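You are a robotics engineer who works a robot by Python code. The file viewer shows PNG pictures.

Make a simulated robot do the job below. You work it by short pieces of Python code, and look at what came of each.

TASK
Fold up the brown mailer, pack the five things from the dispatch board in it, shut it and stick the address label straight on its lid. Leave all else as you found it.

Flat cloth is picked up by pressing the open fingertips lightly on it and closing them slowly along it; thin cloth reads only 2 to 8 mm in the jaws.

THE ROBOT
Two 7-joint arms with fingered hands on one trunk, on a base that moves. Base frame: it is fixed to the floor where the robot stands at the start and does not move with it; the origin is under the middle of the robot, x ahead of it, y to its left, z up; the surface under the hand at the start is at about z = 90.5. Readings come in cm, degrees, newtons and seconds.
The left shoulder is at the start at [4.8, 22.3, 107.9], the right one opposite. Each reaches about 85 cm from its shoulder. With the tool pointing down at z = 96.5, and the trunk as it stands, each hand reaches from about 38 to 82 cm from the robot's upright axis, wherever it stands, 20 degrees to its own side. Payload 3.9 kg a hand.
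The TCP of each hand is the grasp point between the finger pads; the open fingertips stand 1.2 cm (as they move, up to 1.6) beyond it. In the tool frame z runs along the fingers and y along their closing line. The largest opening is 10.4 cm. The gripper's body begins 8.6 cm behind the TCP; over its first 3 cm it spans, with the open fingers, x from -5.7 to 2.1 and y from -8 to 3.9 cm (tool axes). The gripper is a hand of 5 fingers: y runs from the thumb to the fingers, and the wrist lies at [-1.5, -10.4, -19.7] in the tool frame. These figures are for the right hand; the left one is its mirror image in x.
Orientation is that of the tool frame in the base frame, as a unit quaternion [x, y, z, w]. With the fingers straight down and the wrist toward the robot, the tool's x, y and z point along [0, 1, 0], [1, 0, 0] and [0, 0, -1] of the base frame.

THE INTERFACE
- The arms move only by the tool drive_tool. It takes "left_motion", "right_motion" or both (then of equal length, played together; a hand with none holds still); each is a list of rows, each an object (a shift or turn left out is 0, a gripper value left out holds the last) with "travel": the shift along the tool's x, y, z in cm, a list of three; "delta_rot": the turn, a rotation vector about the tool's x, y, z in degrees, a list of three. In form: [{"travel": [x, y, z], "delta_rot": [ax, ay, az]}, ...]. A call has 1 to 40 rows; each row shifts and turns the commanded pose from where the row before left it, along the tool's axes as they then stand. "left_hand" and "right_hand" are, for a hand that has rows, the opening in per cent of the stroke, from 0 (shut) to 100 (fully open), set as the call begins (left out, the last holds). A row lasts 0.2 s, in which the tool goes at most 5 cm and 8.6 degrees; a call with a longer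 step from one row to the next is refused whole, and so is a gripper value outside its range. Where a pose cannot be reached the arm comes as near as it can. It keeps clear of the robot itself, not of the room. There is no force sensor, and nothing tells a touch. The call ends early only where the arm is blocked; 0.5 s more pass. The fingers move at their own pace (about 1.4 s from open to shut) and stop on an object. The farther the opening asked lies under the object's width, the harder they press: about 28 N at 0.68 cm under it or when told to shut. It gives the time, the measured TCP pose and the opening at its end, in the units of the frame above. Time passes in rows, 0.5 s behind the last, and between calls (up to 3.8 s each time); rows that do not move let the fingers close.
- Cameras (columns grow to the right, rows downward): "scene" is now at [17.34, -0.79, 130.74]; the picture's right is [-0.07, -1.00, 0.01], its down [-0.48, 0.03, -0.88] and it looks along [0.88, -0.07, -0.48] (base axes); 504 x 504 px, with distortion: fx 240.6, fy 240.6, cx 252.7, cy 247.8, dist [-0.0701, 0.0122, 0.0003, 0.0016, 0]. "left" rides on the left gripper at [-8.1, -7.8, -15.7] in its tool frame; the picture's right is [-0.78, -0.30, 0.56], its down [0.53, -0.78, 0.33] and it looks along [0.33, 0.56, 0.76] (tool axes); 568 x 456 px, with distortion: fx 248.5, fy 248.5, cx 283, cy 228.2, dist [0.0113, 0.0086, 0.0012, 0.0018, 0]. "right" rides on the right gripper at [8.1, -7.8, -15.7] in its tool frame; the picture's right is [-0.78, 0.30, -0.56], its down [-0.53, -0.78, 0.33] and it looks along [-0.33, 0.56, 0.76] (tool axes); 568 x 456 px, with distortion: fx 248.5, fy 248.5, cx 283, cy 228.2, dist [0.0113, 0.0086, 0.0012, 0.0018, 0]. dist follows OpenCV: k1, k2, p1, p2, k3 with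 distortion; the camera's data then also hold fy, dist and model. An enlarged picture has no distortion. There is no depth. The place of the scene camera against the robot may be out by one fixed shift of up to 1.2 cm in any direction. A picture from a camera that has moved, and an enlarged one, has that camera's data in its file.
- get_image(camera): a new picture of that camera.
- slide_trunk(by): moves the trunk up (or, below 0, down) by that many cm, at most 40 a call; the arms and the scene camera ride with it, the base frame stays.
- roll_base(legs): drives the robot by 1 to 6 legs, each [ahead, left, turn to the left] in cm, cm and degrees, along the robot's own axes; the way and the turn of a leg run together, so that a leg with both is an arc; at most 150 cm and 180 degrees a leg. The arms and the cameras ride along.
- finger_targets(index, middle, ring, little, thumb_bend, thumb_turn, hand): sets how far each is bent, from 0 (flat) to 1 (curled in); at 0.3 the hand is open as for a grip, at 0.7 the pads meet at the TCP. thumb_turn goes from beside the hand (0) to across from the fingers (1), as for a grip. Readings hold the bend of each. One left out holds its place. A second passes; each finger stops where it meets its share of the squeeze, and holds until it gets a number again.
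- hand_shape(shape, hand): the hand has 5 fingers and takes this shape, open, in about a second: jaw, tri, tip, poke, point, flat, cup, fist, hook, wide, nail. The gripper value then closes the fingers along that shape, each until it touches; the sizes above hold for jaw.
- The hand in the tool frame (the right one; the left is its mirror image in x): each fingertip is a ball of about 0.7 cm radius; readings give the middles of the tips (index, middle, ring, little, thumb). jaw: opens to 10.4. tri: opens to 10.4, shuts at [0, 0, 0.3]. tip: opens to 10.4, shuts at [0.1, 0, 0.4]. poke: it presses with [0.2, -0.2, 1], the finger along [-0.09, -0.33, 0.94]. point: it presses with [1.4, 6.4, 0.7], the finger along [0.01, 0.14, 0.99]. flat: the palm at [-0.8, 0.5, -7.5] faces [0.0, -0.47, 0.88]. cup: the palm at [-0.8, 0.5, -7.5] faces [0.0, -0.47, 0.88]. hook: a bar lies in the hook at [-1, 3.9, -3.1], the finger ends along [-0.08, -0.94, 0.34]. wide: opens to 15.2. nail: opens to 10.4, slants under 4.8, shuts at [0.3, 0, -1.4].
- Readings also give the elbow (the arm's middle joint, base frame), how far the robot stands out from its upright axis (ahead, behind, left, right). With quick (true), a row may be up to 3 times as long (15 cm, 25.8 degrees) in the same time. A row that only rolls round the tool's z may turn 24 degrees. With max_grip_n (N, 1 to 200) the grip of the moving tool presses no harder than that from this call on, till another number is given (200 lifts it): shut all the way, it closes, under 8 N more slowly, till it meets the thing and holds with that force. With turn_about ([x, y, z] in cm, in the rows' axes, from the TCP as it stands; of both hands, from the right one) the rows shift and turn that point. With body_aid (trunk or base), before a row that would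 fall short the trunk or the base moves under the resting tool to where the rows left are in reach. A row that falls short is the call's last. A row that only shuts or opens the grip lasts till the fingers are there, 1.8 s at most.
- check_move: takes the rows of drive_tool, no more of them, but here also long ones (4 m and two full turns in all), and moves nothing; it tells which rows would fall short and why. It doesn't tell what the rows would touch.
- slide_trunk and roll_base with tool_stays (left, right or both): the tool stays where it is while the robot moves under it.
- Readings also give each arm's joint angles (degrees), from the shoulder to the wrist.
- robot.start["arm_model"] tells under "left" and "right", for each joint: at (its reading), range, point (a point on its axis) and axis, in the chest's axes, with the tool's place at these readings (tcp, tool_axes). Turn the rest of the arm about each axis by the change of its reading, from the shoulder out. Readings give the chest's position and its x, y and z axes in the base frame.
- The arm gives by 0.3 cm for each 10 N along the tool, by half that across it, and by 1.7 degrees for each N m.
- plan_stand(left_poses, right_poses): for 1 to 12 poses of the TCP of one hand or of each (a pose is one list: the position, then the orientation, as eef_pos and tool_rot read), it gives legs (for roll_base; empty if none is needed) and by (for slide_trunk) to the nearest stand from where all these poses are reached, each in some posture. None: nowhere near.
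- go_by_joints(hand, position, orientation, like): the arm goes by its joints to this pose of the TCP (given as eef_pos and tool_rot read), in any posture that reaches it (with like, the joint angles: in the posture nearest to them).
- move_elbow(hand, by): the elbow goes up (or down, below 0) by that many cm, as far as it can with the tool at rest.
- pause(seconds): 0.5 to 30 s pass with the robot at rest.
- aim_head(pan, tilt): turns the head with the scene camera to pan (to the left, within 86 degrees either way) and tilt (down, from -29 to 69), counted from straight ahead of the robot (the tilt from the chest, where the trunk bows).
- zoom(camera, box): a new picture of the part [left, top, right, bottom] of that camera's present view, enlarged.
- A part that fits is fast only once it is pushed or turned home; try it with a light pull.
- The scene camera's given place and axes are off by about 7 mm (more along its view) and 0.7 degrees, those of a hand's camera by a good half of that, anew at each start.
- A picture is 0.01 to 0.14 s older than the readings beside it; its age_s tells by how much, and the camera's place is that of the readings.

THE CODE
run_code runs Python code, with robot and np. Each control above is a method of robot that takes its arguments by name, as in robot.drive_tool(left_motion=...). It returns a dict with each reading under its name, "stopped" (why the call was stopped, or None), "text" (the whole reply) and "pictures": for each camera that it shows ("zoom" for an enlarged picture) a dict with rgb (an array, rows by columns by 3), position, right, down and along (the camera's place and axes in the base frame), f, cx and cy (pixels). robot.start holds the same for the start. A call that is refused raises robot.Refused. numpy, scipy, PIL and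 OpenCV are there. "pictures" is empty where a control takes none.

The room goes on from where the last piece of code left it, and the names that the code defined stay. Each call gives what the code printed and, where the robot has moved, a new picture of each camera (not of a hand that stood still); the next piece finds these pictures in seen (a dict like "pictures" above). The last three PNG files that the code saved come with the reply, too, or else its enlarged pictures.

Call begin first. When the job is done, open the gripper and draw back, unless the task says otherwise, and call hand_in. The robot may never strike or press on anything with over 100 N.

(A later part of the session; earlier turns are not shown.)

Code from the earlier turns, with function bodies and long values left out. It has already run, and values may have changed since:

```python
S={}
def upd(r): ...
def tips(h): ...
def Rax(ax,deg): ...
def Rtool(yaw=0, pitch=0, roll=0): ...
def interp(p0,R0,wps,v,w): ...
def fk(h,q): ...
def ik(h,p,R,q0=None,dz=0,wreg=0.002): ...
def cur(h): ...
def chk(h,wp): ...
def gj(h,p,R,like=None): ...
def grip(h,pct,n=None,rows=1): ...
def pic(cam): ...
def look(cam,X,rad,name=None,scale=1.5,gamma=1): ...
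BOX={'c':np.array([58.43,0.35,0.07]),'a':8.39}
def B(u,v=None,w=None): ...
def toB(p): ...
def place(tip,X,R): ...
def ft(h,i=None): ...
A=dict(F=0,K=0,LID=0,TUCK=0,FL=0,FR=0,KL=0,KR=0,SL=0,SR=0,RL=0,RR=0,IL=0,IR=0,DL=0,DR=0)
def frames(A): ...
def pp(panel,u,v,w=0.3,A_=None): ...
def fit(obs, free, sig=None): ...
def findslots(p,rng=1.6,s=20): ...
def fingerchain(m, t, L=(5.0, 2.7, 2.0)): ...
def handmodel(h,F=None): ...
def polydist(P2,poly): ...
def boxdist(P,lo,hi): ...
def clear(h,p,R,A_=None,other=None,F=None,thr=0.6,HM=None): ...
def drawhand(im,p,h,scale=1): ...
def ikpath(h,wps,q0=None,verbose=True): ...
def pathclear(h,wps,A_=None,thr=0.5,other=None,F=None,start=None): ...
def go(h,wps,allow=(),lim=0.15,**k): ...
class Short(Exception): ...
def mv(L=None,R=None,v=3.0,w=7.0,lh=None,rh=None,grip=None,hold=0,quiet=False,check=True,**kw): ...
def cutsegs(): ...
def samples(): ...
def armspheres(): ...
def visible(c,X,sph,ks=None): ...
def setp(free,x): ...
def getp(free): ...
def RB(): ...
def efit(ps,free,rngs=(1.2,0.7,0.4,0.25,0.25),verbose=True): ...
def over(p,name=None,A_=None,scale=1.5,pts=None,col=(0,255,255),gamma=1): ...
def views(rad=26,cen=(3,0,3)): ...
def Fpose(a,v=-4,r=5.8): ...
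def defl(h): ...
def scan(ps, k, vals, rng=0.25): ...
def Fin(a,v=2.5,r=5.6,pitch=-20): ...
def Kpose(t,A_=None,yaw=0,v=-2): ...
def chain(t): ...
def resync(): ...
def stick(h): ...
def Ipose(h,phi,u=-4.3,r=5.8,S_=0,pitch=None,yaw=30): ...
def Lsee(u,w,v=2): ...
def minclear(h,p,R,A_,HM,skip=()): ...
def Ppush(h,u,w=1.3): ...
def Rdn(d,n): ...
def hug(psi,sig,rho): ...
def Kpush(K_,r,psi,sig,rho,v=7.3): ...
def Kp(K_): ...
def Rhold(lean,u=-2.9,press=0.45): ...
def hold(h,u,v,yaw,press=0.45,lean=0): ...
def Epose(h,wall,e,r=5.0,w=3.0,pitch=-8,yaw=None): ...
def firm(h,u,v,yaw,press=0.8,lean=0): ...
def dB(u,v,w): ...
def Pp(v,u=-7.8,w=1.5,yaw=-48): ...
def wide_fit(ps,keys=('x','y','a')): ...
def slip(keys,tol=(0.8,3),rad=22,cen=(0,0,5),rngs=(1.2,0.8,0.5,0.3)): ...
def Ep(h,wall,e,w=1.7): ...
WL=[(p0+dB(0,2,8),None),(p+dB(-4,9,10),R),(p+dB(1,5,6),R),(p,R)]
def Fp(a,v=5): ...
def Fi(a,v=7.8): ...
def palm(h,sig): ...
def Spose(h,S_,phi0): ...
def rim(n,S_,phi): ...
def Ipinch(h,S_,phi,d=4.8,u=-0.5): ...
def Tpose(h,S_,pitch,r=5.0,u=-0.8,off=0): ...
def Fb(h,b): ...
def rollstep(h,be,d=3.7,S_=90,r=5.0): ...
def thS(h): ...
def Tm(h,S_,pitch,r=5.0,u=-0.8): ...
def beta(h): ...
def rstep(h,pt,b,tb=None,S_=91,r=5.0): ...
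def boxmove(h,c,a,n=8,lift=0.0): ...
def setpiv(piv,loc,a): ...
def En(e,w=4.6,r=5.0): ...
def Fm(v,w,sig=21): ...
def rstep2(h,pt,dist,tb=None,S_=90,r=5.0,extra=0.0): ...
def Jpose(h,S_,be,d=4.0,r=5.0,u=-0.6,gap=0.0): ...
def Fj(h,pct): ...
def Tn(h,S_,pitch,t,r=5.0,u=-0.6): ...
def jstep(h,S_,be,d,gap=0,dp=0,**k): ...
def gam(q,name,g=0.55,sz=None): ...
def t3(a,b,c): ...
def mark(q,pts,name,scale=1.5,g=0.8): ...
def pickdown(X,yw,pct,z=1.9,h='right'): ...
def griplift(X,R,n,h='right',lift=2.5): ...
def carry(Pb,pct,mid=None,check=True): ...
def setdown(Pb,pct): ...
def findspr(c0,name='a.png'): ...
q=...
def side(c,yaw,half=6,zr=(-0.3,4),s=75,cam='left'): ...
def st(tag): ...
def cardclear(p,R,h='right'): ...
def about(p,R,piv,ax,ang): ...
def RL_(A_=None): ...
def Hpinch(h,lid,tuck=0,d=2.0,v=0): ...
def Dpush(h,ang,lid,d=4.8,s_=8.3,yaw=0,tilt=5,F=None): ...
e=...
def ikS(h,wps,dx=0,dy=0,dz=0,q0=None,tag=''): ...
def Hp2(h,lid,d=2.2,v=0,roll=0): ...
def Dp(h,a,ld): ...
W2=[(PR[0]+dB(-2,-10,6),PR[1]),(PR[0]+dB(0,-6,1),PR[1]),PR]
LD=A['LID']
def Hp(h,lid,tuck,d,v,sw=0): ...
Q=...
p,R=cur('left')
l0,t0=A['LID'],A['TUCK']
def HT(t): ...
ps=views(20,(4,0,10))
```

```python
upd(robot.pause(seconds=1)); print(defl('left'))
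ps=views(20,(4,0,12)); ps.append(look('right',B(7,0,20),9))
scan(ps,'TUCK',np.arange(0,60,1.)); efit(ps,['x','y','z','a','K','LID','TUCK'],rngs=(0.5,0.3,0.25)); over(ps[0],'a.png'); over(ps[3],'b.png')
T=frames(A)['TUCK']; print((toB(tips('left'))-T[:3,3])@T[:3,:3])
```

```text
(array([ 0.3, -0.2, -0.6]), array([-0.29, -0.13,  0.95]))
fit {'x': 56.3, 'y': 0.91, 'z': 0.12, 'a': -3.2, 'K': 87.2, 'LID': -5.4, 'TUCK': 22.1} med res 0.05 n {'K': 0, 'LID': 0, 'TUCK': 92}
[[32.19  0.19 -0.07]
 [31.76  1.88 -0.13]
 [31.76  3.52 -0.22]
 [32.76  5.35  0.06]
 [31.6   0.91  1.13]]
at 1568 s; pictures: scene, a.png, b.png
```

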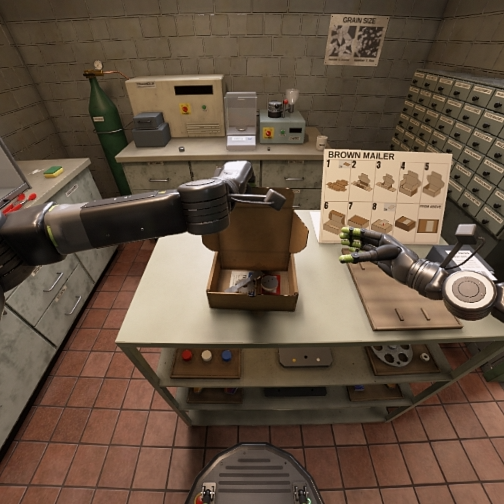

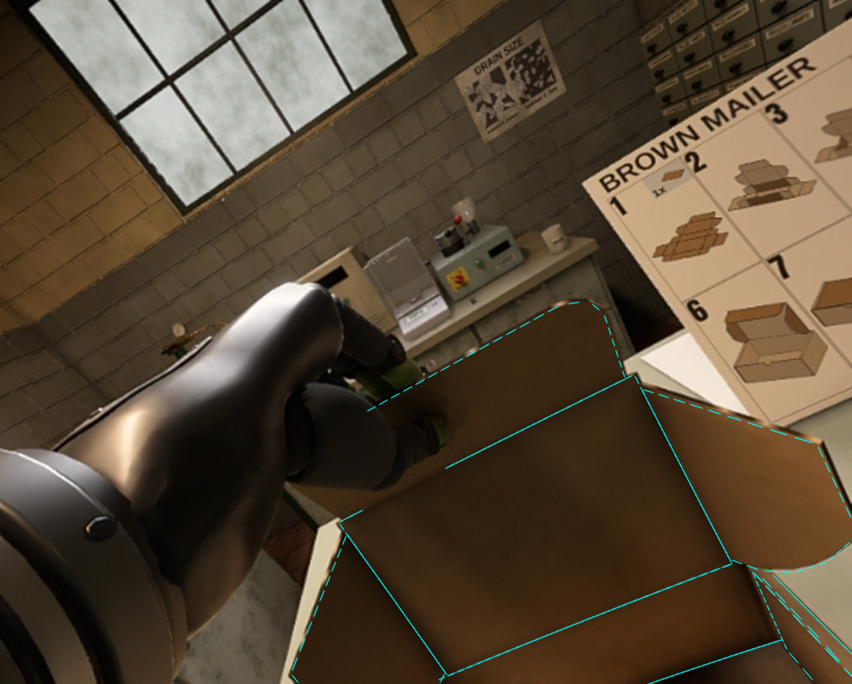

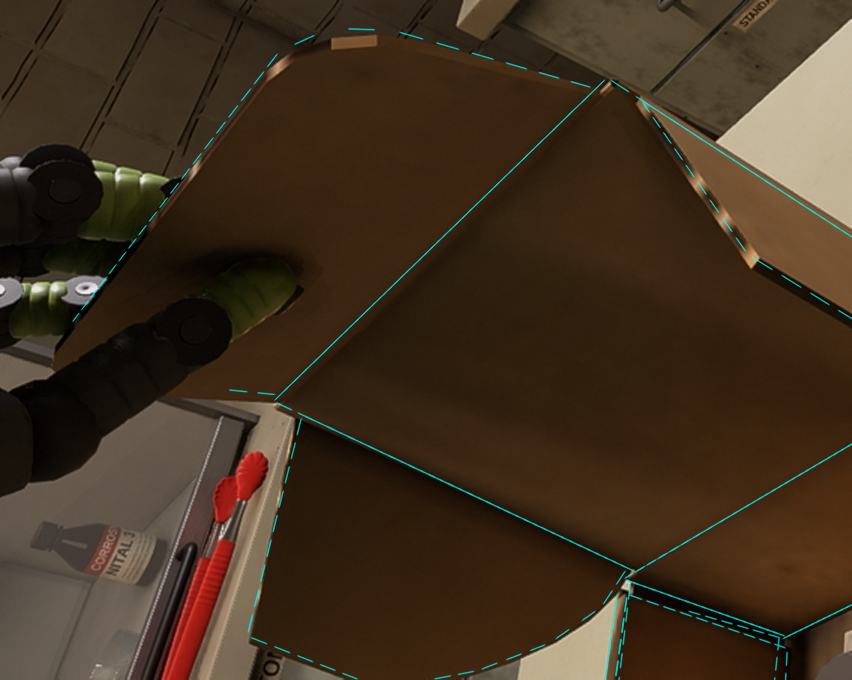

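```python
BOX['c'][2]=0.07
for t in(58,66,74):
    mv(L=[HT(t-4),HT(t)],v=1,w=3,quiet=True); d=defl('left'); print(t,d)
    if d[1][2]>1.35: break
ps=views(20,(4,0,12)); ps.append(look('right',B(7,0,20),9))
scan(ps,'TUCK',np.arange(10,90,1.)); efit(ps,['x','y','a','LID','TUCK'],rngs=(0.8,0.5,0.3,0.25)); over(ps[0],'a.png'); over(ps[3],'b.png')
T=frames(A)['TUCK']; print((toB(tips('left'))-T[:3,3])@T[:3,:3])
```

```text
58 (array([ 0.5, -0.4, -0.7]), array([-0.19, -0.11,  0.81]))
66 (array([ 0.2, -0.1, -0.8]), array([-0.26,  0.04,  0.69]))
74 (array([ 0.3, -0.2, -0.6]), array([-0.24, -0.08,  0.49]))
fit {'x': 56.29, 'y': 0.88, 'a': -3.2, 'LID': -9.2, 'TUCK': 60.8} med res 0.04 n {'LID': 0, 'TUCK': 101}
[[31.71  0.23 -0.26]
 [31.23  1.87 -0.31]
 [31.26  3.68 -0.22]
 [32.3   5.32 -0.22]
 [31.48  0.88  1.03]]
at 1572 s; pictures: scene, left, a.png, b.png
```

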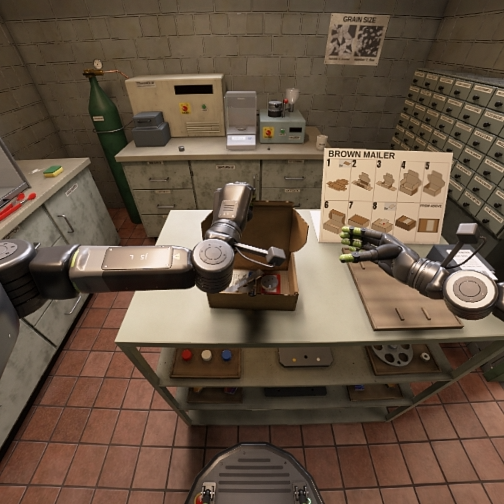

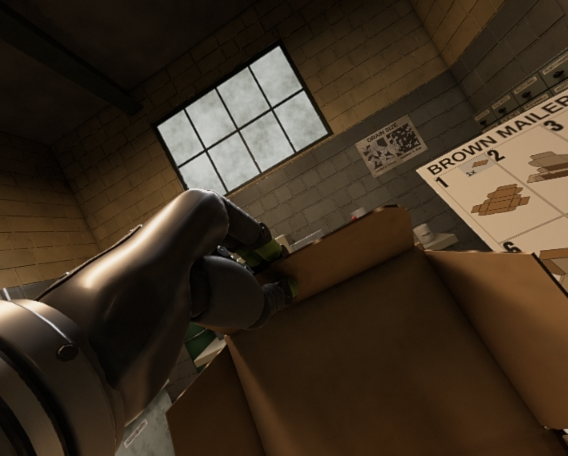

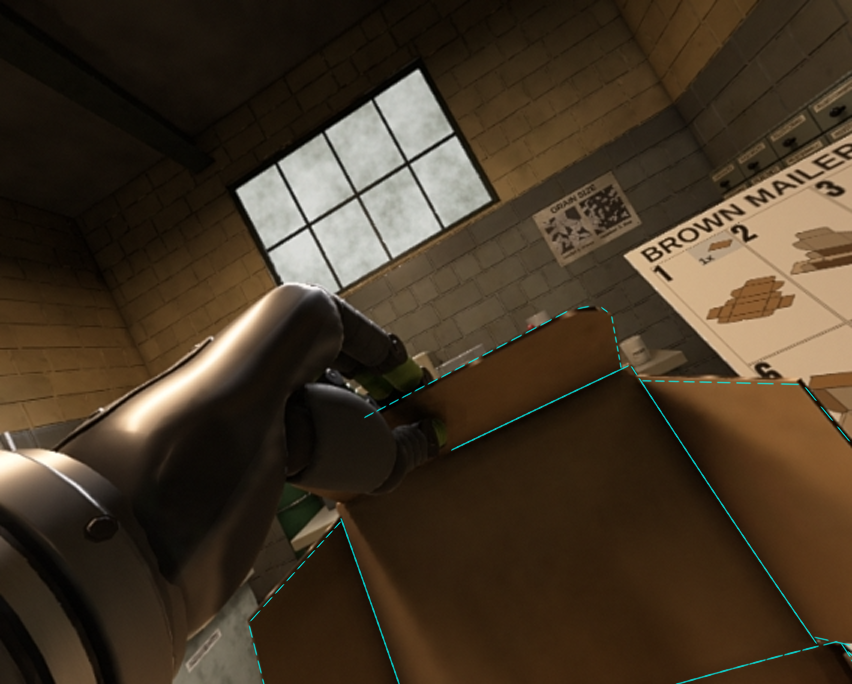

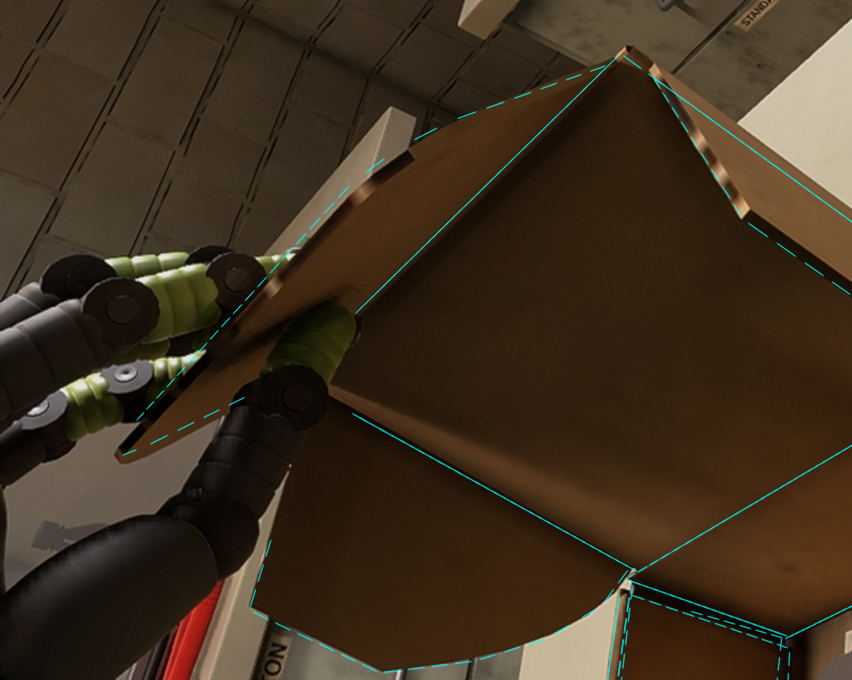

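```python
print(clear('left',*HT(104),{'LID':-14,'TUCK':100},thr=1.5))
mv(L=[HT(t) for t in(79,84,89,94,99,103)],v=1,w=3); print(defl('left'))
ps=views(20,(4,0,12)); ps.append(look('right',B(7,0,20),9)); A['LID']=-13
scan(ps,'TUCK',np.arange(70,115,1.)); efit(ps,['x','y','a','LID','TUCK'],rngs=(0.8,0.5,0.3,0.25)); over(ps[0],'a.png'); over(ps[3],'b.png')
```

```text
{'TUCK:f0': 0.6, 'TUCK:f1': 0.6, 'TUCK:f2': 0.6, 'TUCK:f3': -0.4, 'TUCK:t0': -0.6, 'TUCK:t1': -0.6, 'TUCK:t2': -0.7, 'TUCK:t3': -0.6, 'TUCK:t4': 0.1, 'TUCK:th': 1.4}
left at [63.12  1.48 20.84] err [-0.18 -0.01  0.12] rerr 0.7 w 0.0 q [  70   24 -103   95  -62  -80  121]
(array([ 0.5, -0.3, -0.3]), array([-0.18, -0.01,  0.12]))
fit {'x': 56.31, 'y': 0.9, 'a': -3.4, 'LID': -13.2, 'TUCK': 98.6} med res 0.02 n {'LID': 0, 'TUCK': 99}
at 1575 s; pictures: scene, left, a.png, b.png
```

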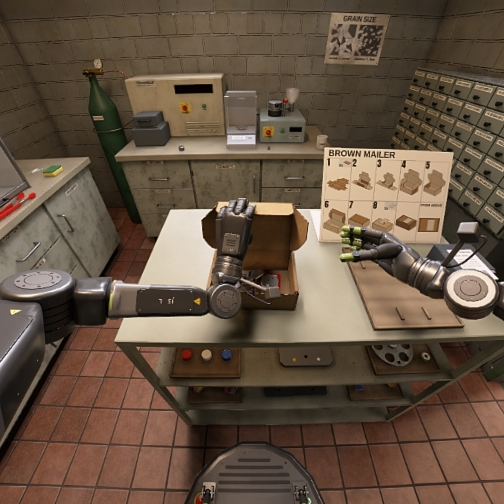

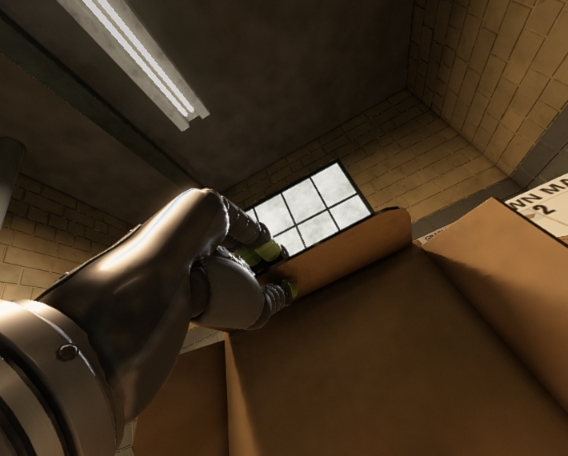

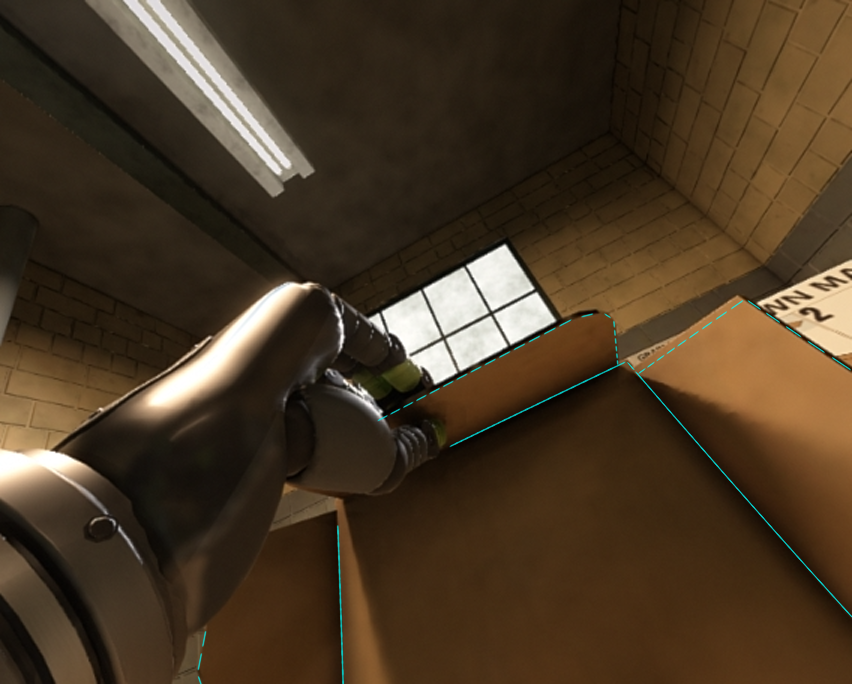

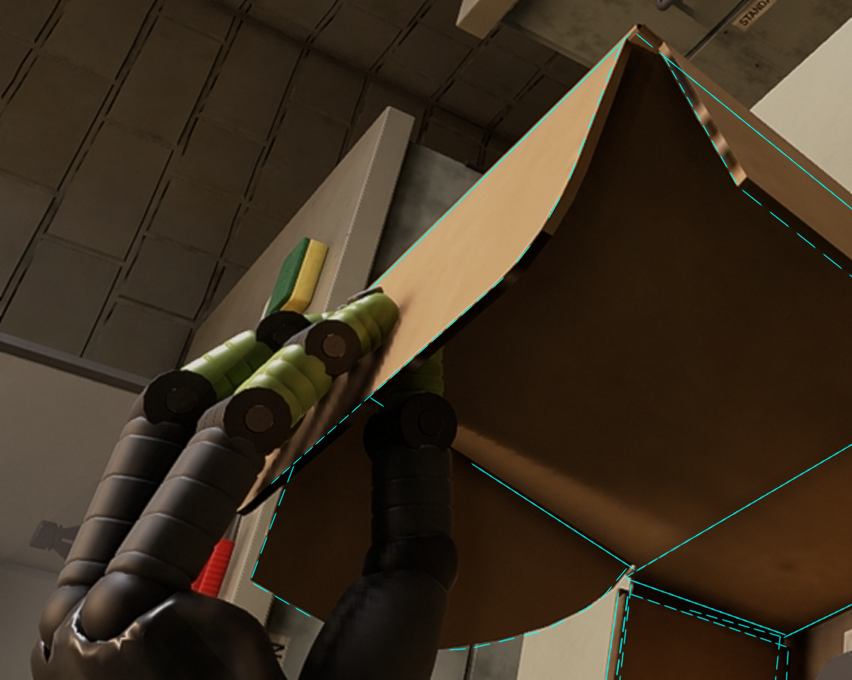

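```python
mv(L=[HT(107)],v=1,w=3,quiet=True)
ps=[pic('left'),look('right',B(7,0,20),9)]; efit(ps,['LID','TUCK'],rngs=(0.6,0.4,0.25))
mv(L=[Hp('left',-13+(107-t)*0.1,t,4.3,1,-10) for t in(100,92,84,76)],v=1,w=4)
grip('left',45,rows=3)
p,R=cur('left'); mv(L=[(p-R[:,2]*6,R),(p-R[:,2]*8+dB(-2,14,4),R)],v=2.5)
ps=views(20,(4,0,12)); scan(ps,'TUCK',np.arange(40,100,1.)); efit(ps,['x','y','a','LID','TUCK','DL','DR'],rngs=(0.8,0.5,0.3,0.25)); over(ps[2],'a.png'); over(ps[1],'b.png')
```

```text
fit {'LID': -13.1, 'TUCK': 100.9} med res 0.05 n {'LID': 0, 'TUCK': 37}
left at [62.77  1.68 22.63] err [-0.03  0.16  0.02] rerr 0.4 w 0.0 q [ 77  29 -95 110 -28 -73 105]
left at [54.58 17.41 30.35] err [-0.1  -0.    0.19] rerr 0.4 w 4.65 q [ 84  64 -92 137 -20 -63 103]
fit {'x': 56.37, 'y': 0.91, 'a': -2.8, 'LID': -9.8, 'TUCK': 70.4, 'DL': 59.7, 'DR': 59.0} med res 0.02 n {'LID': 0, 'TUCK': 86, 'DL': 73, 'DR': 50}
at 1582 s; pictures: scene, left, a.png, b.png
```

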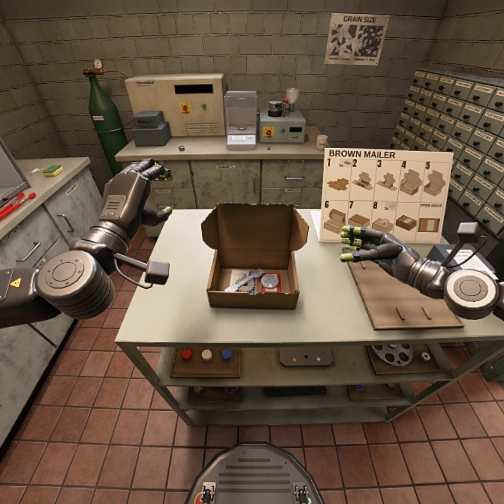

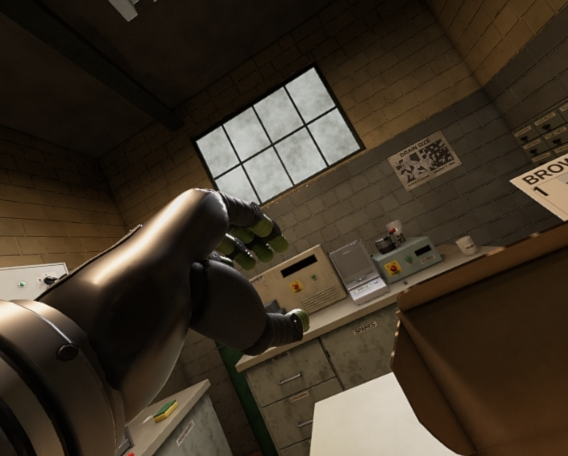

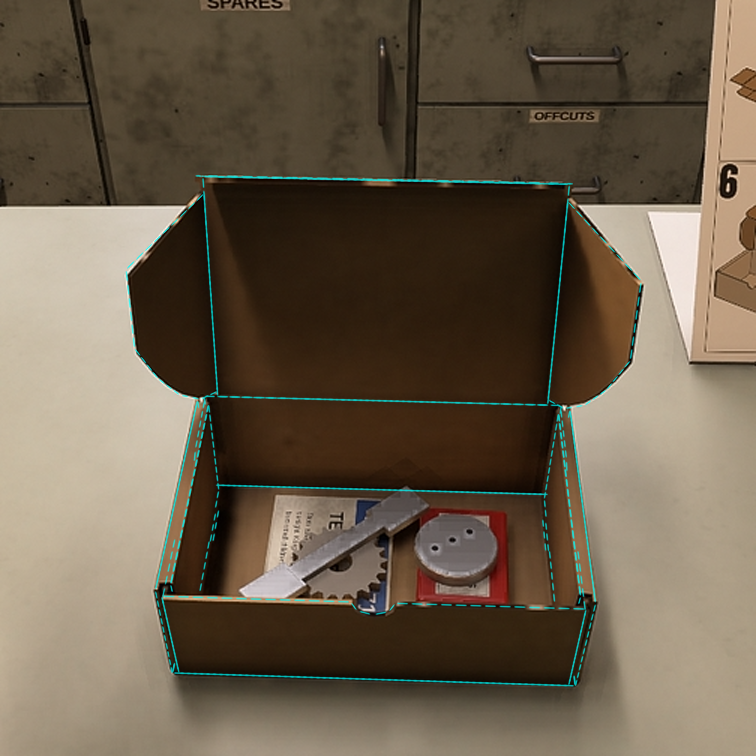

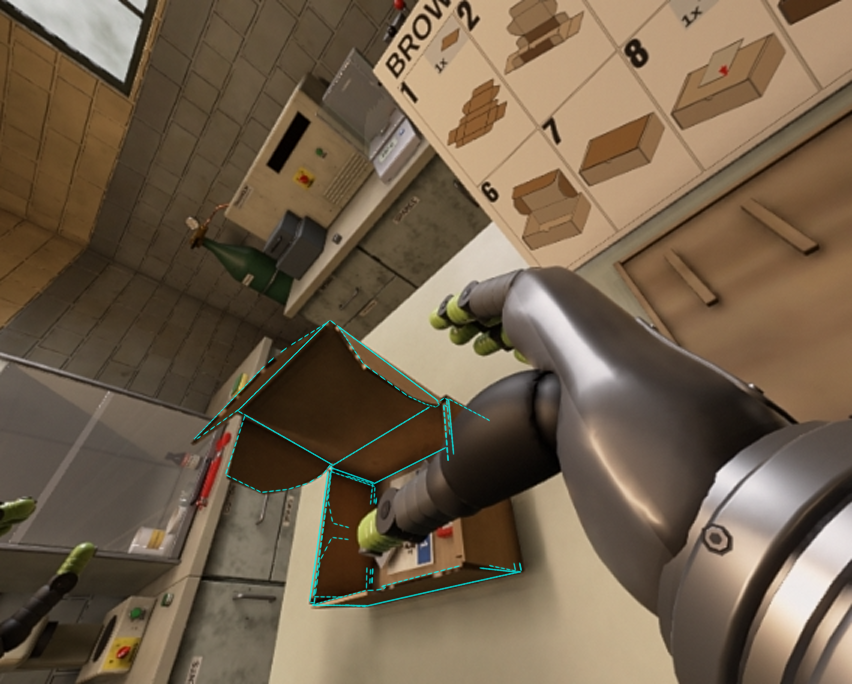

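```python
def Cpose(h,lid,ang,pct=55,s_=9.3,d=4.4,tilt=8,F=None,gap=0.0,pit=0):
    sg=1 if h=='left' else -1; n='DL' if sg>0 else 'DR'; F=Fj(h,pct) if F is None else F
    RLid=RB()@Rax([0,1,0],90-A['K']-lid)
    def Rof(yaw): return RLid@Rax([0,1,0],pit)@Rax([1,0,0],-sg*tilt)@Rtool(-sg*yaw)
    T=frames({**A,'LID':lid})['LID']; X90=pp(n,14.25+s_,sg*(9.7+d),-0.8,{n:91,'LID':lid})
    def wi(yaw):
        p,R=place(F[4],X90,Rof(yaw)); return ((toB(p+R@F[0])-T[:3,3])@T[:3,:3])[2]+0.68+gap
    from scipy.optimize import brentq
    yaw=brentq(wi,5,80)
    X=pp(n,14.25+s_,sg*(9.7+d+0.8*np.radians(max(91-ang,0))*0),-0.8,{n:ang,'LID':lid})
    return place(F[4],X,Rof(yaw))
l0=A['LID']
for h in('left','right'):
    n='DL' if h=='left' else 'DR'
    for lid,ang in((l0,58),(l0,91),(20,91),(40,91),(54,91)):
        P=Cpose(h,lid,ang); print(h,lid,ang,toB(P[0]),clear(h,*P,{'LID':lid,n:ang},other=Cpose('left' if h=='right' else 'right',lid,ang),F=Fj(h,55),thr=0.9))
    print(P[1])
    Q=ikS(h,[Cpose(h,l,91) for l in(l0,0,10,20,30,40,50,56)]); print(Q.round())
```

```text
left -9.79402759180876 58 [ 9.08 10.61 17.19] {'DL:t4': 0.0, 'DL:th': 0.3}
left -9.79402759180876 91 [ 7.92  8.34 17.44] {'LID:f0': 0.7, 'LID:t0': -0.0, 'TUCK:f0': 0.9, 'DL:t4': 0.0}
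left 20 91 [ 2.87  8.34 16.43] {'LID:f0': 0.7, 'LID:t0': -0.0, 'TUCK:f0': 0.9, 'DL:t4': 0.0}
left 40 91 [ 0.07  8.34 14.37] {'LID:f0': 0.7, 'LID:t0': -0.0, 'TUCK:f0': 0.9, 'DL:t4': 0.0}
left 54 91 [-1.39  8.34 12.41] {'LID:f0': 0.7, 'LID:t0': -0.0, 'TUCK:f0': 0.9, 'DL:t4': 0.0}
[[ 0.52  0.39  0.76]
 [ 0.75 -0.64 -0.18]
 [ 0.42  0.66 -0.62]]
 left worst 0.0 q0 [ 76.  20. -51.  61.  77. -81.  -3.] q1 [ 21.  38. -38. 121.   3. -30.  13.]
[[ 76.  20. -51.  61.  77. -81.  -3.]
 [ 70.  27. -50.  79.  71. -75.   3.]
 [ 65.  32. -49.  93.  64. -68.   7.]
 [ 58.  36. -48. 105.  54. -62.  10.]
 [ 50.  40. -47. 113.  42. -54.  13.]
 [ 40.  41. -44. 119.  27. -47.  14.]
 [ 29.  40. -41. 122.  12. -37.  14.]
 [ 21.  38. -38. 121.   3. -30.  13.]]
right -9.79402759180876 58 [  9.08 -10.61  17.19] {'DR:t4': 0.0, 'DR:th': 0.3}
right -9.79402759180876 91 [ 7.92 -8.34 17.44] {'LID:f0': 0.7, 'LID:t0': -0.0, 'TUCK:f0': 0.9, 'DR:t4': 0.0}
right 20 91 [ 2.87 -8.34 16.43] {'LID:f0': 0.7, 'LID:t0': -0.0, 'TUCK:f0': 0.9, 'DR:t4': 0.0}
right 40 91 [ 0.07 -8.34 14.37] {'LID:f0': 0.7, 'LID:t0': -0.0, 'TUCK:f0': 0.9, 'DR:t4': 0.0}
right 54 91 [-1.39 -8.34 12.41] {'LID:f0': 0.7, 'LID:t0': -0.0, 'TUCK:f0': 0.9, 'DR:t4': 0.0}
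[[-0.44  0.45  0.78]
 [ 0.79  0.6   0.1 ]
 [-0.42  0.66 -0.62]]
 right worst 0.0 q0 [ 109.   24. -119.   66.  131.  -47.   -4.] q1 [  76.   49. -106.  124.  -31.  -53.   81.]
[[ 109.   24. -119.   66.  131.  -47.   -4.]
 [ 116.   29. -126.   83.  121.  -32.    5.]
 [ 129.   23. -146.   96.  110.   -8.   23.]
 [ 111.   40. -119.  107.   49.  -29.   58.]
 [ 100.   46. -111.  116.   24.  -37.   68.]
 [  90.   48. -107.  122.    2.  -44.   74.]
 [  81.   49. -106.  124.  -19.  -50.   79.]
 [  76.   49. -106.  124.  -31.  -53.   81.]]
at 1582 s; pictures: none, as the robot has not moved
```

```python
p,R=cur('right'); mv(R=[(p+[-3,-4,16],R)],rh=55,v=4)
PRp=Cpose('right',l0,38); PLp=Cpose('left',l0,38)
Rfar=(PRp[0]+dB(-12,-10,18),PRp[1]); q,e=ik('right',*Rfar,q0=[76,40,-51,80,90,-81,0]); print(q.round(),e)
gj('right',*Rfar,like=q)
sL=RL_()[0]
WL=[(PLp[0]+sL*9+dB(-6,6,0),PLp[1]),(PLp[0]+sL*7,PLp[1])]
WR=[(PRp[0]+sL*9+dB(-6,-6,0),PRp[1]),(PRp[0]+sL*7,PRp[1])]
print(pathclear('left',WL+[PLp],F=Fj('left',55)),pathclear('right',WR+[PRp],F=Fj('right',55)),cardclear(*PRp))
ikS('left',interp(*cur('left'),WL+[PLp],4,8)); ikS('right',interp(*cur('right'),WR+[PRp],4,8))
```

```text
Traceback (most recent call last):
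  File "code230", line 1, in <module>
    p,R=cur('right'); mv(R=[(p+[-3,-4,16],R)],rh=55,v=4)
                      ~~^^^^^^^^^^^^^^^^^^^^^^^^^^^^^^^^
  File "code43", line 19, in mv
    if 'fall short' in t: raise Short('precheck (rows from %d of %d): '%(i,n)+t.split('fingertips')[0])
                          ^^^^^^^^^^^^^^^^^^^^^^^^^^^^^^^^^^^^^^^^^^^^^^^^^^^^^^^^^^^^^^^^^^^^^^^^^^^^^
Short: precheck (rows from 0 of 5): right hand would fall short: row 3, 4, 5 (row 3: joint 3, 5 at its end (1 is at the shoulder); short by 2.9 cm and 0.0 degrees; another posture of the arm reaches the last pose; with body_aid the robot looks for a place from which the rows are in reach)
right
at 1582 s; pictures: scene
```

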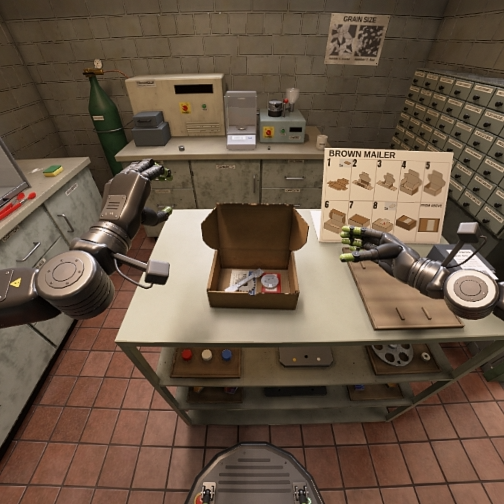

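```python
p,R=cur('right'); PRp=Cpose('right',l0,38); PLp=Cpose('left',l0,38)
print(S['right_joint angles'])
for tgt in([(PRp[0]+dB(-10,-12,12),PRp[1])],[(p+[2,-3,5],W2[0][1]),(PRp[0]+dB(-10,-12,12),PRp[1])]):
    print(chk('right',interp(p,R,tgt,3,7))[:200]); Q=ikS('right',interp(p,R,tgt,3,7)); print(pathclear('right',tgt),Q[::2].round())
```

```text
[102.8, 75.4, -125.6, 121.6, 135.2, 15.4, 41.9]
every row is in reach
right fingertips at the last pose, as now bent (base frame): [[68.4, 11.7, 118.8], [68.9, 10.2, 118.2], [69.5, 8.7, 118.2], [70.1, 6.8, 119.7], [57.5, 7.0, 119.7]]
 right worst 0.0 q0 [ 104.   75. -123.  118.  132.    7.   41.] q1 [ 120.   51. -109.   82.  124.  -67.   -4.]
{} [[ 104.   75. -123.  118.  132.    7.   41.]
 [ 105.   75. -117.  113.  131.   -8.   36.]
 [ 108.   73. -114.  107.  131.  -22.   28.]
 [ 111.   69. -111.  101.  130.  -34.   21.]
 [ 114.   64. -110.   95.  129.  -45.   14.]
 [ 117.   59. -109.   89.  128.  -55.    7.]
 [ 119.   53. -109.   84.  125.  -63.   -0.]]
every row is in reach
right fingertips at the last pose, as now bent (base frame): [[68.4, 11.7, 118.8], [68.9, 10.2, 118.2], [69.6, 8.7, 118.2], [70.1, 6.7, 119.7], [57.5, 7.0, 119.7]]
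 right worst 0.01 q0 [ 114.   74. -135.  115.   87.   11.   93.] q1 [ 141.   39. -146.   82.  -26.   54.  159.]
{} [[ 114.   74. -135.  115.   87.   11.   93.]
 [ 125.   67. -146.  102.   36.   27.  152.]
 [ 128.   64. -146.   98.   17.   31.  163.]
 [ 131.   60. -146.   93.    5.   36.  167.]
 [ 134.   56. -146.   89.   -4.   42.  167.]
 [ 136.   51. -146.   86.  -11.   47.  166.]
 [ 138.   46. -146.   83.  -17.   50.  163.]
 [ 140.   42. -146.   82.  -23.   53.  160.]]
at 1582 s; pictures: scene
```

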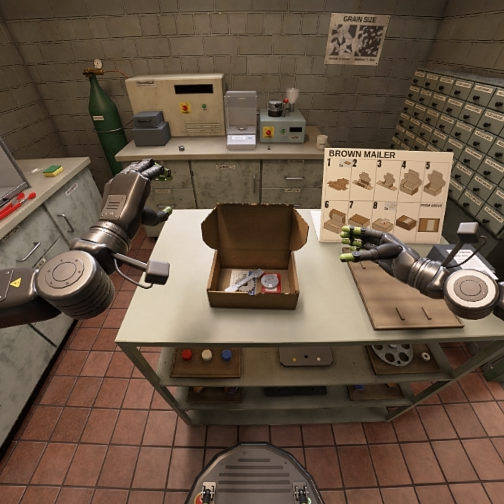

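```python
mv(R=[(PRp[0]+dB(-10,-12,12),PRp[1])],rh=55,v=3,w=7)
q,e=ik('right',*cur('right'),q0=[76,45,-51,80,100,-81,0]); print(q.round(),e)
gj('right',*cur('right'),like=q)
sL=RL_()[0]
WL=[(PLp[0]+sL*9+dB(-6,6,0),PLp[1]),(PLp[0]+sL*7,PLp[1])]
WR=[(PRp[0]+sL*9+dB(-6,-6,0),PRp[1]),(PRp[0]+sL*7,PRp[1])]
print(pathclear('left',WL+[PLp],F=Fj('left',55)),pathclear('right',WR+[PRp],F=Fj('right',55)),cardclear(*PRp))
ikS('left',interp(*cur('left'),WL+[PLp],4,8)); ikS('right',interp(*cur('right'),WR+[PRp],4,8))
mv(L=WL,R=WR,lh=55,v=3,w=7)
ps=views(20,(4,0,12)); efit(ps,['x','y','a','K','LID','TUCK','DL','DR'],rngs=(0.8,0.5,0.3,0.25)); over(ps[2],'a.png')
print(ft('left').round(2).tolist(),ft('right').round(2).tolist())
```

```text
right at [ 55.46 -22.43  28.83] err [-0.1   0.17 -0.15] rerr 0.3 w 5.68 q [ 120   51 -108   83  123  -67   -3]
[ 85.  47. -53.  82.  95. -90.   4.] 0.00014286619712340813
right [ 55.56 -22.5   28.85] [ 84.  47. -50.  83.  94. -92.   4.]
{} {} (10.96, np.str_('t3'), array([ 71.8, -12.6,  16.8]))
 left worst 0.0 q0 [ 89.  66. -93. 134. -10. -54. 100.] q1 [ 96.  24. -97.  51. 118. -62. -14.]
 right worst 0.0 q0 [ 84.  42. -52.  79.  91. -90.   4.] q1 [ 79.  24. -59.  58.  83. -76.  -3.]
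left at [68.61 11.88 23.79] err [-0.15  0.03 -0.02] rerr 0.3 w 5.5 q [ 104   19 -102   41  128  -69  -18]
right at [ 67.46 -11.21  23.72] err [-0.19 -0.04 -0.09] rerr 0.3 w 5.68 q [ 88  20 -57  50  85 -82  -5]
fit {'x': 56.28, 'y': 0.96, 'a': -2.7, 'K': 84.7, 'LID': -4.5, 'TUCK': 66.8, 'DL': 59.9, 'DR': 58.0} med res 0.03 n {'K': 0, 'LID': 0, 'TUCK': 99, 'DL': 57, 'DR': 55}
[[-0.61, 3.53, 0.42], [1.08, 3.48, 0.4], [2.83, 3.62, -0.02], [4.12, 3.87, -1.22], [0.06, -3.57, 0.24]] [[0.56, 3.6, 0.45], [-1.04, 3.52, 0.45], [-2.73, 3.7, -0.04], [-4.35, 3.73, -1.19], [0.02, -3.55, 0.33]]
at 1593 s; pictures: scene, right, left, a.png
```

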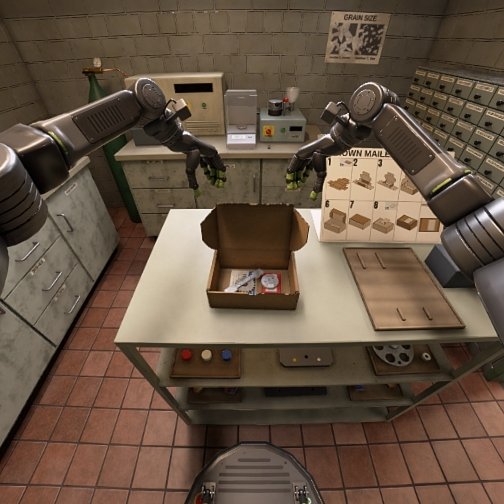

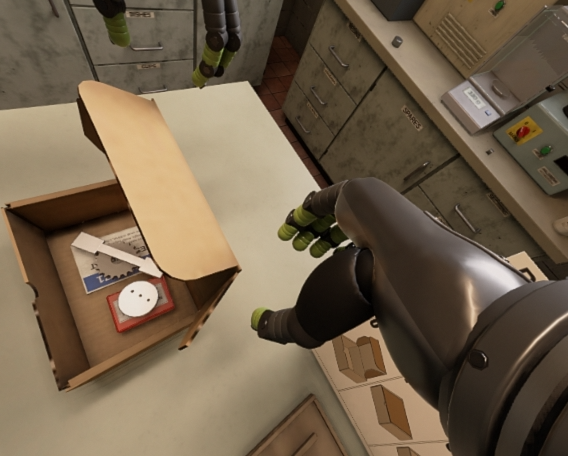

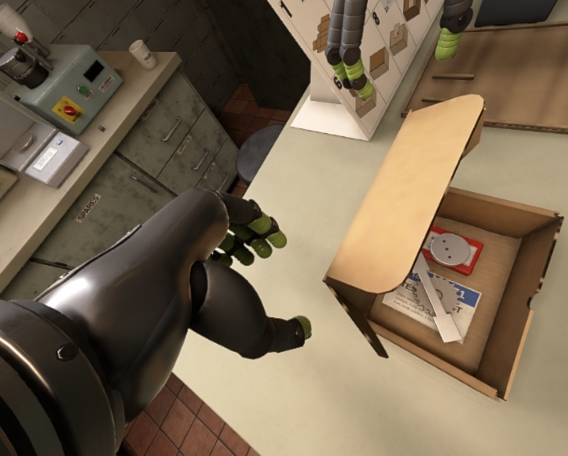

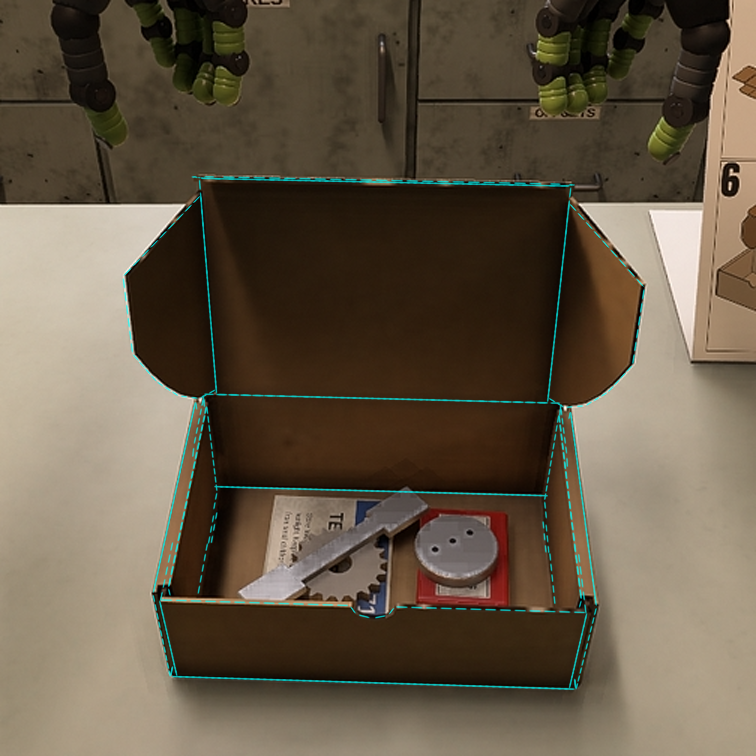

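```python
print(S['left_elbow'],S['right_elbow'])
dz=S['right_elbow'][2]-S['left_elbow'][2]
r=upd(robot.move_elbow(hand='left',by=float(dz))); print(S['left_joint angles'],S['left_elbow'],defl('left'))
ps=[look('left',B(3,2,10),15),look('right',B(3,-2,10),15),look('scene',B(4,0,11),16)]
efit(ps,['x','y','a','K','F','LID','TUCK','DL','DR'],rngs=(0.6,0.4,0.25,0.2))
over(ps[0],'a.png');over(ps[1],'b.png')
```

```text
[60.04, 66.69, 130.85] [42.55, 5.64, 123.08]
[88.8, 15.1, -51.9, 40.7, 81.4, -85.4, -13.2] [60.68, 64.45, 123.8] (array([-0.2,  0.2, -0.2]), array([-0.15, -0.16,  0.09]))
fit {'x': 56.25, 'y': 0.94, 'a': -2.7, 'K': 85.6, 'F': 87.0, 'LID': -5.3, 'TUCK': 66.0, 'DL': 60.1, 'DR': 57.9} med res 0.03 n {'K': 0, 'F': 89, 'LID': 0, 'TUCK': 72, 'DL': 50, 'DR': 50}
at 1595 s; pictures: scene, a.png, b.png
```

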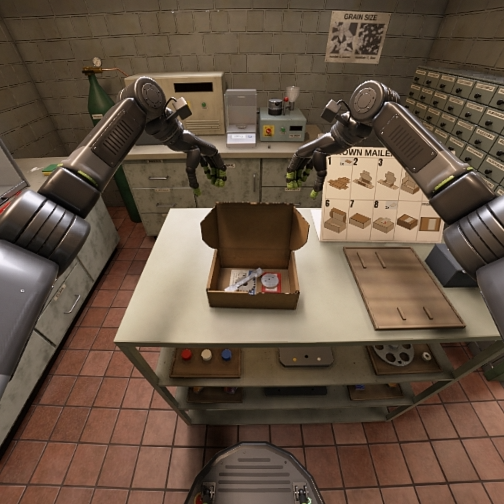

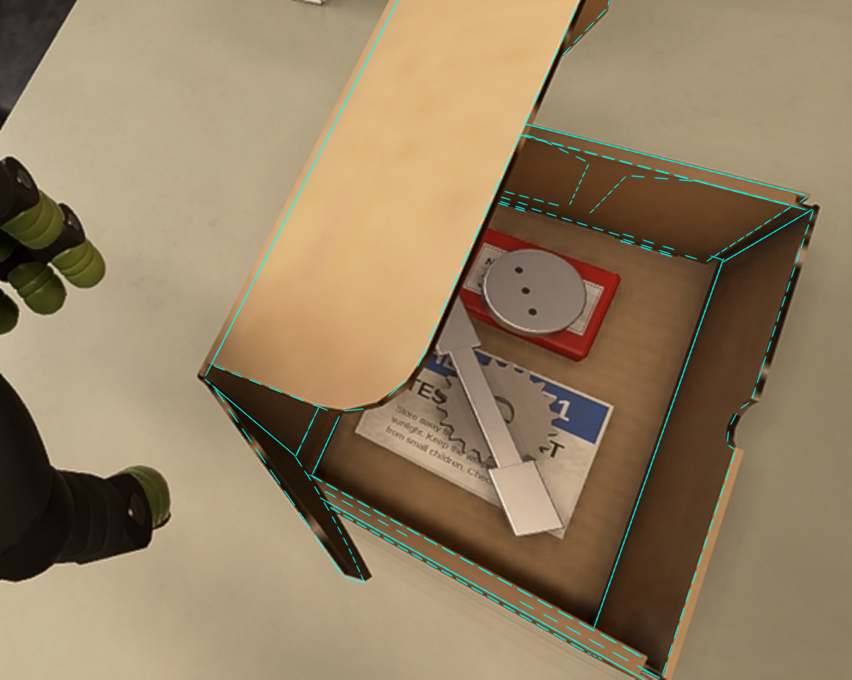

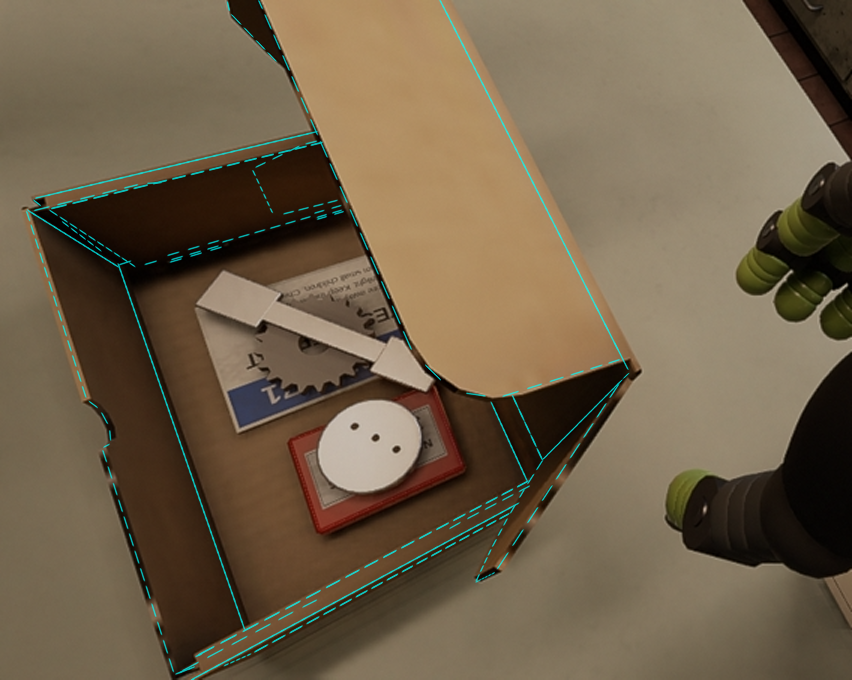

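```python
FC={h:np.array(ft(h)) for h in('left','right')}
def Cp(h,lid,ang,**k):
    sg=1 if h=='left' else -1; n='DL' if sg>0 else 'DR'
    p,R=Cpose(h,lid,91,F=FC[h],**k); d=4.4+0.8*np.radians(np.clip(91-ang,-10,33))
    return place(FC[h][4],pp(n,14.25+k.get('s_',9.3),sg*(9.7+d),-0.8,{n:ang,'LID':lid}),R)
l0=A['LID']; sL=RL_()[0]
WL=[(Cp('left',l0,42)[0]+sL*6,Cp('left',l0,42)[1]),Cp('left',l0,42)]; WR=[(Cp('right',l0,42)[0]+sL*6,Cp('right',l0,42)[1]),Cp('right',l0,42)]
print(pathclear('left',WL),pathclear('right',WR))
mv(L=WL,R=WR,v=2)
an=(52,60,68,76,84,91)
mv(L=[Cp('left',l0,a) for a in an],R=[Cp('right',l0,a) for a in an],v=0.7)
A.update(DL=88,DR=88)
ps=[look('left',B(3,2,10),15),look('right',B(3,-2,10),15),look('scene',B(4,0,11),16)]
efit(ps,['x','y','a','K','LID','TUCK','DL','DR'],rngs=(0.8,0.6,0.4,0.25,0.2))
over(ps[0],'a.png');over(ps[1],'b.png');over(ps[2],'c.png'); print(ft('left').round(2).tolist(),ft('right').round(2).tolist())
```

```text
{} {}
left at [66.05 12.22 17.19] err [-0.16 -0.07  0.03] rerr 0.3 w 5.5 q [ 75  23 -49  63  76 -80  -5]
right at [ 65.21 -11.36  17.24] err [ 0.1  -0.07 -0.01] rerr 0.2 w 5.68 q [ 78  28 -60  68  82 -74   1]
left at [64.14  9.01 17.54] err [-0.07  0.    0.07] rerr 0.3 w 5.8 q [ 74  22 -50  69  74 -80   2]
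right at [63.43 -7.77 17.48] err [ 0.01  0.06 -0.08] rerr 0.1 w 5.84 q [ 78  27 -60  73  79 -74   8]
fit {'x': 56.31, 'y': 0.96, 'a': -2.5, 'K': 83.2, 'LID': 0.2, 'TUCK': 62.8, 'DL': 87.4, 'DR': 86.8} med res 0.03 n {'K': 0, 'LID': 0, 'TUCK': 66, 'DL': 62, 'DR': 60}
[[-0.5, 3.58, 0.34], [1.08, 3.48, 0.4], [2.83, 3.62, -0.02], [4.12, 3.87, -1.22], [-0.01, -3.84, 0.29]] [[0.56, 3.6, 0.45], [-1.04, 3.52, 0.45], [-2.73, 3.7, -0.04], [-4.35, 3.73, -1.19], [-0.05, -3.75, 0.26]]
at 1598 s; pictures: scene, right, left, a.png, b.png, c.png
```

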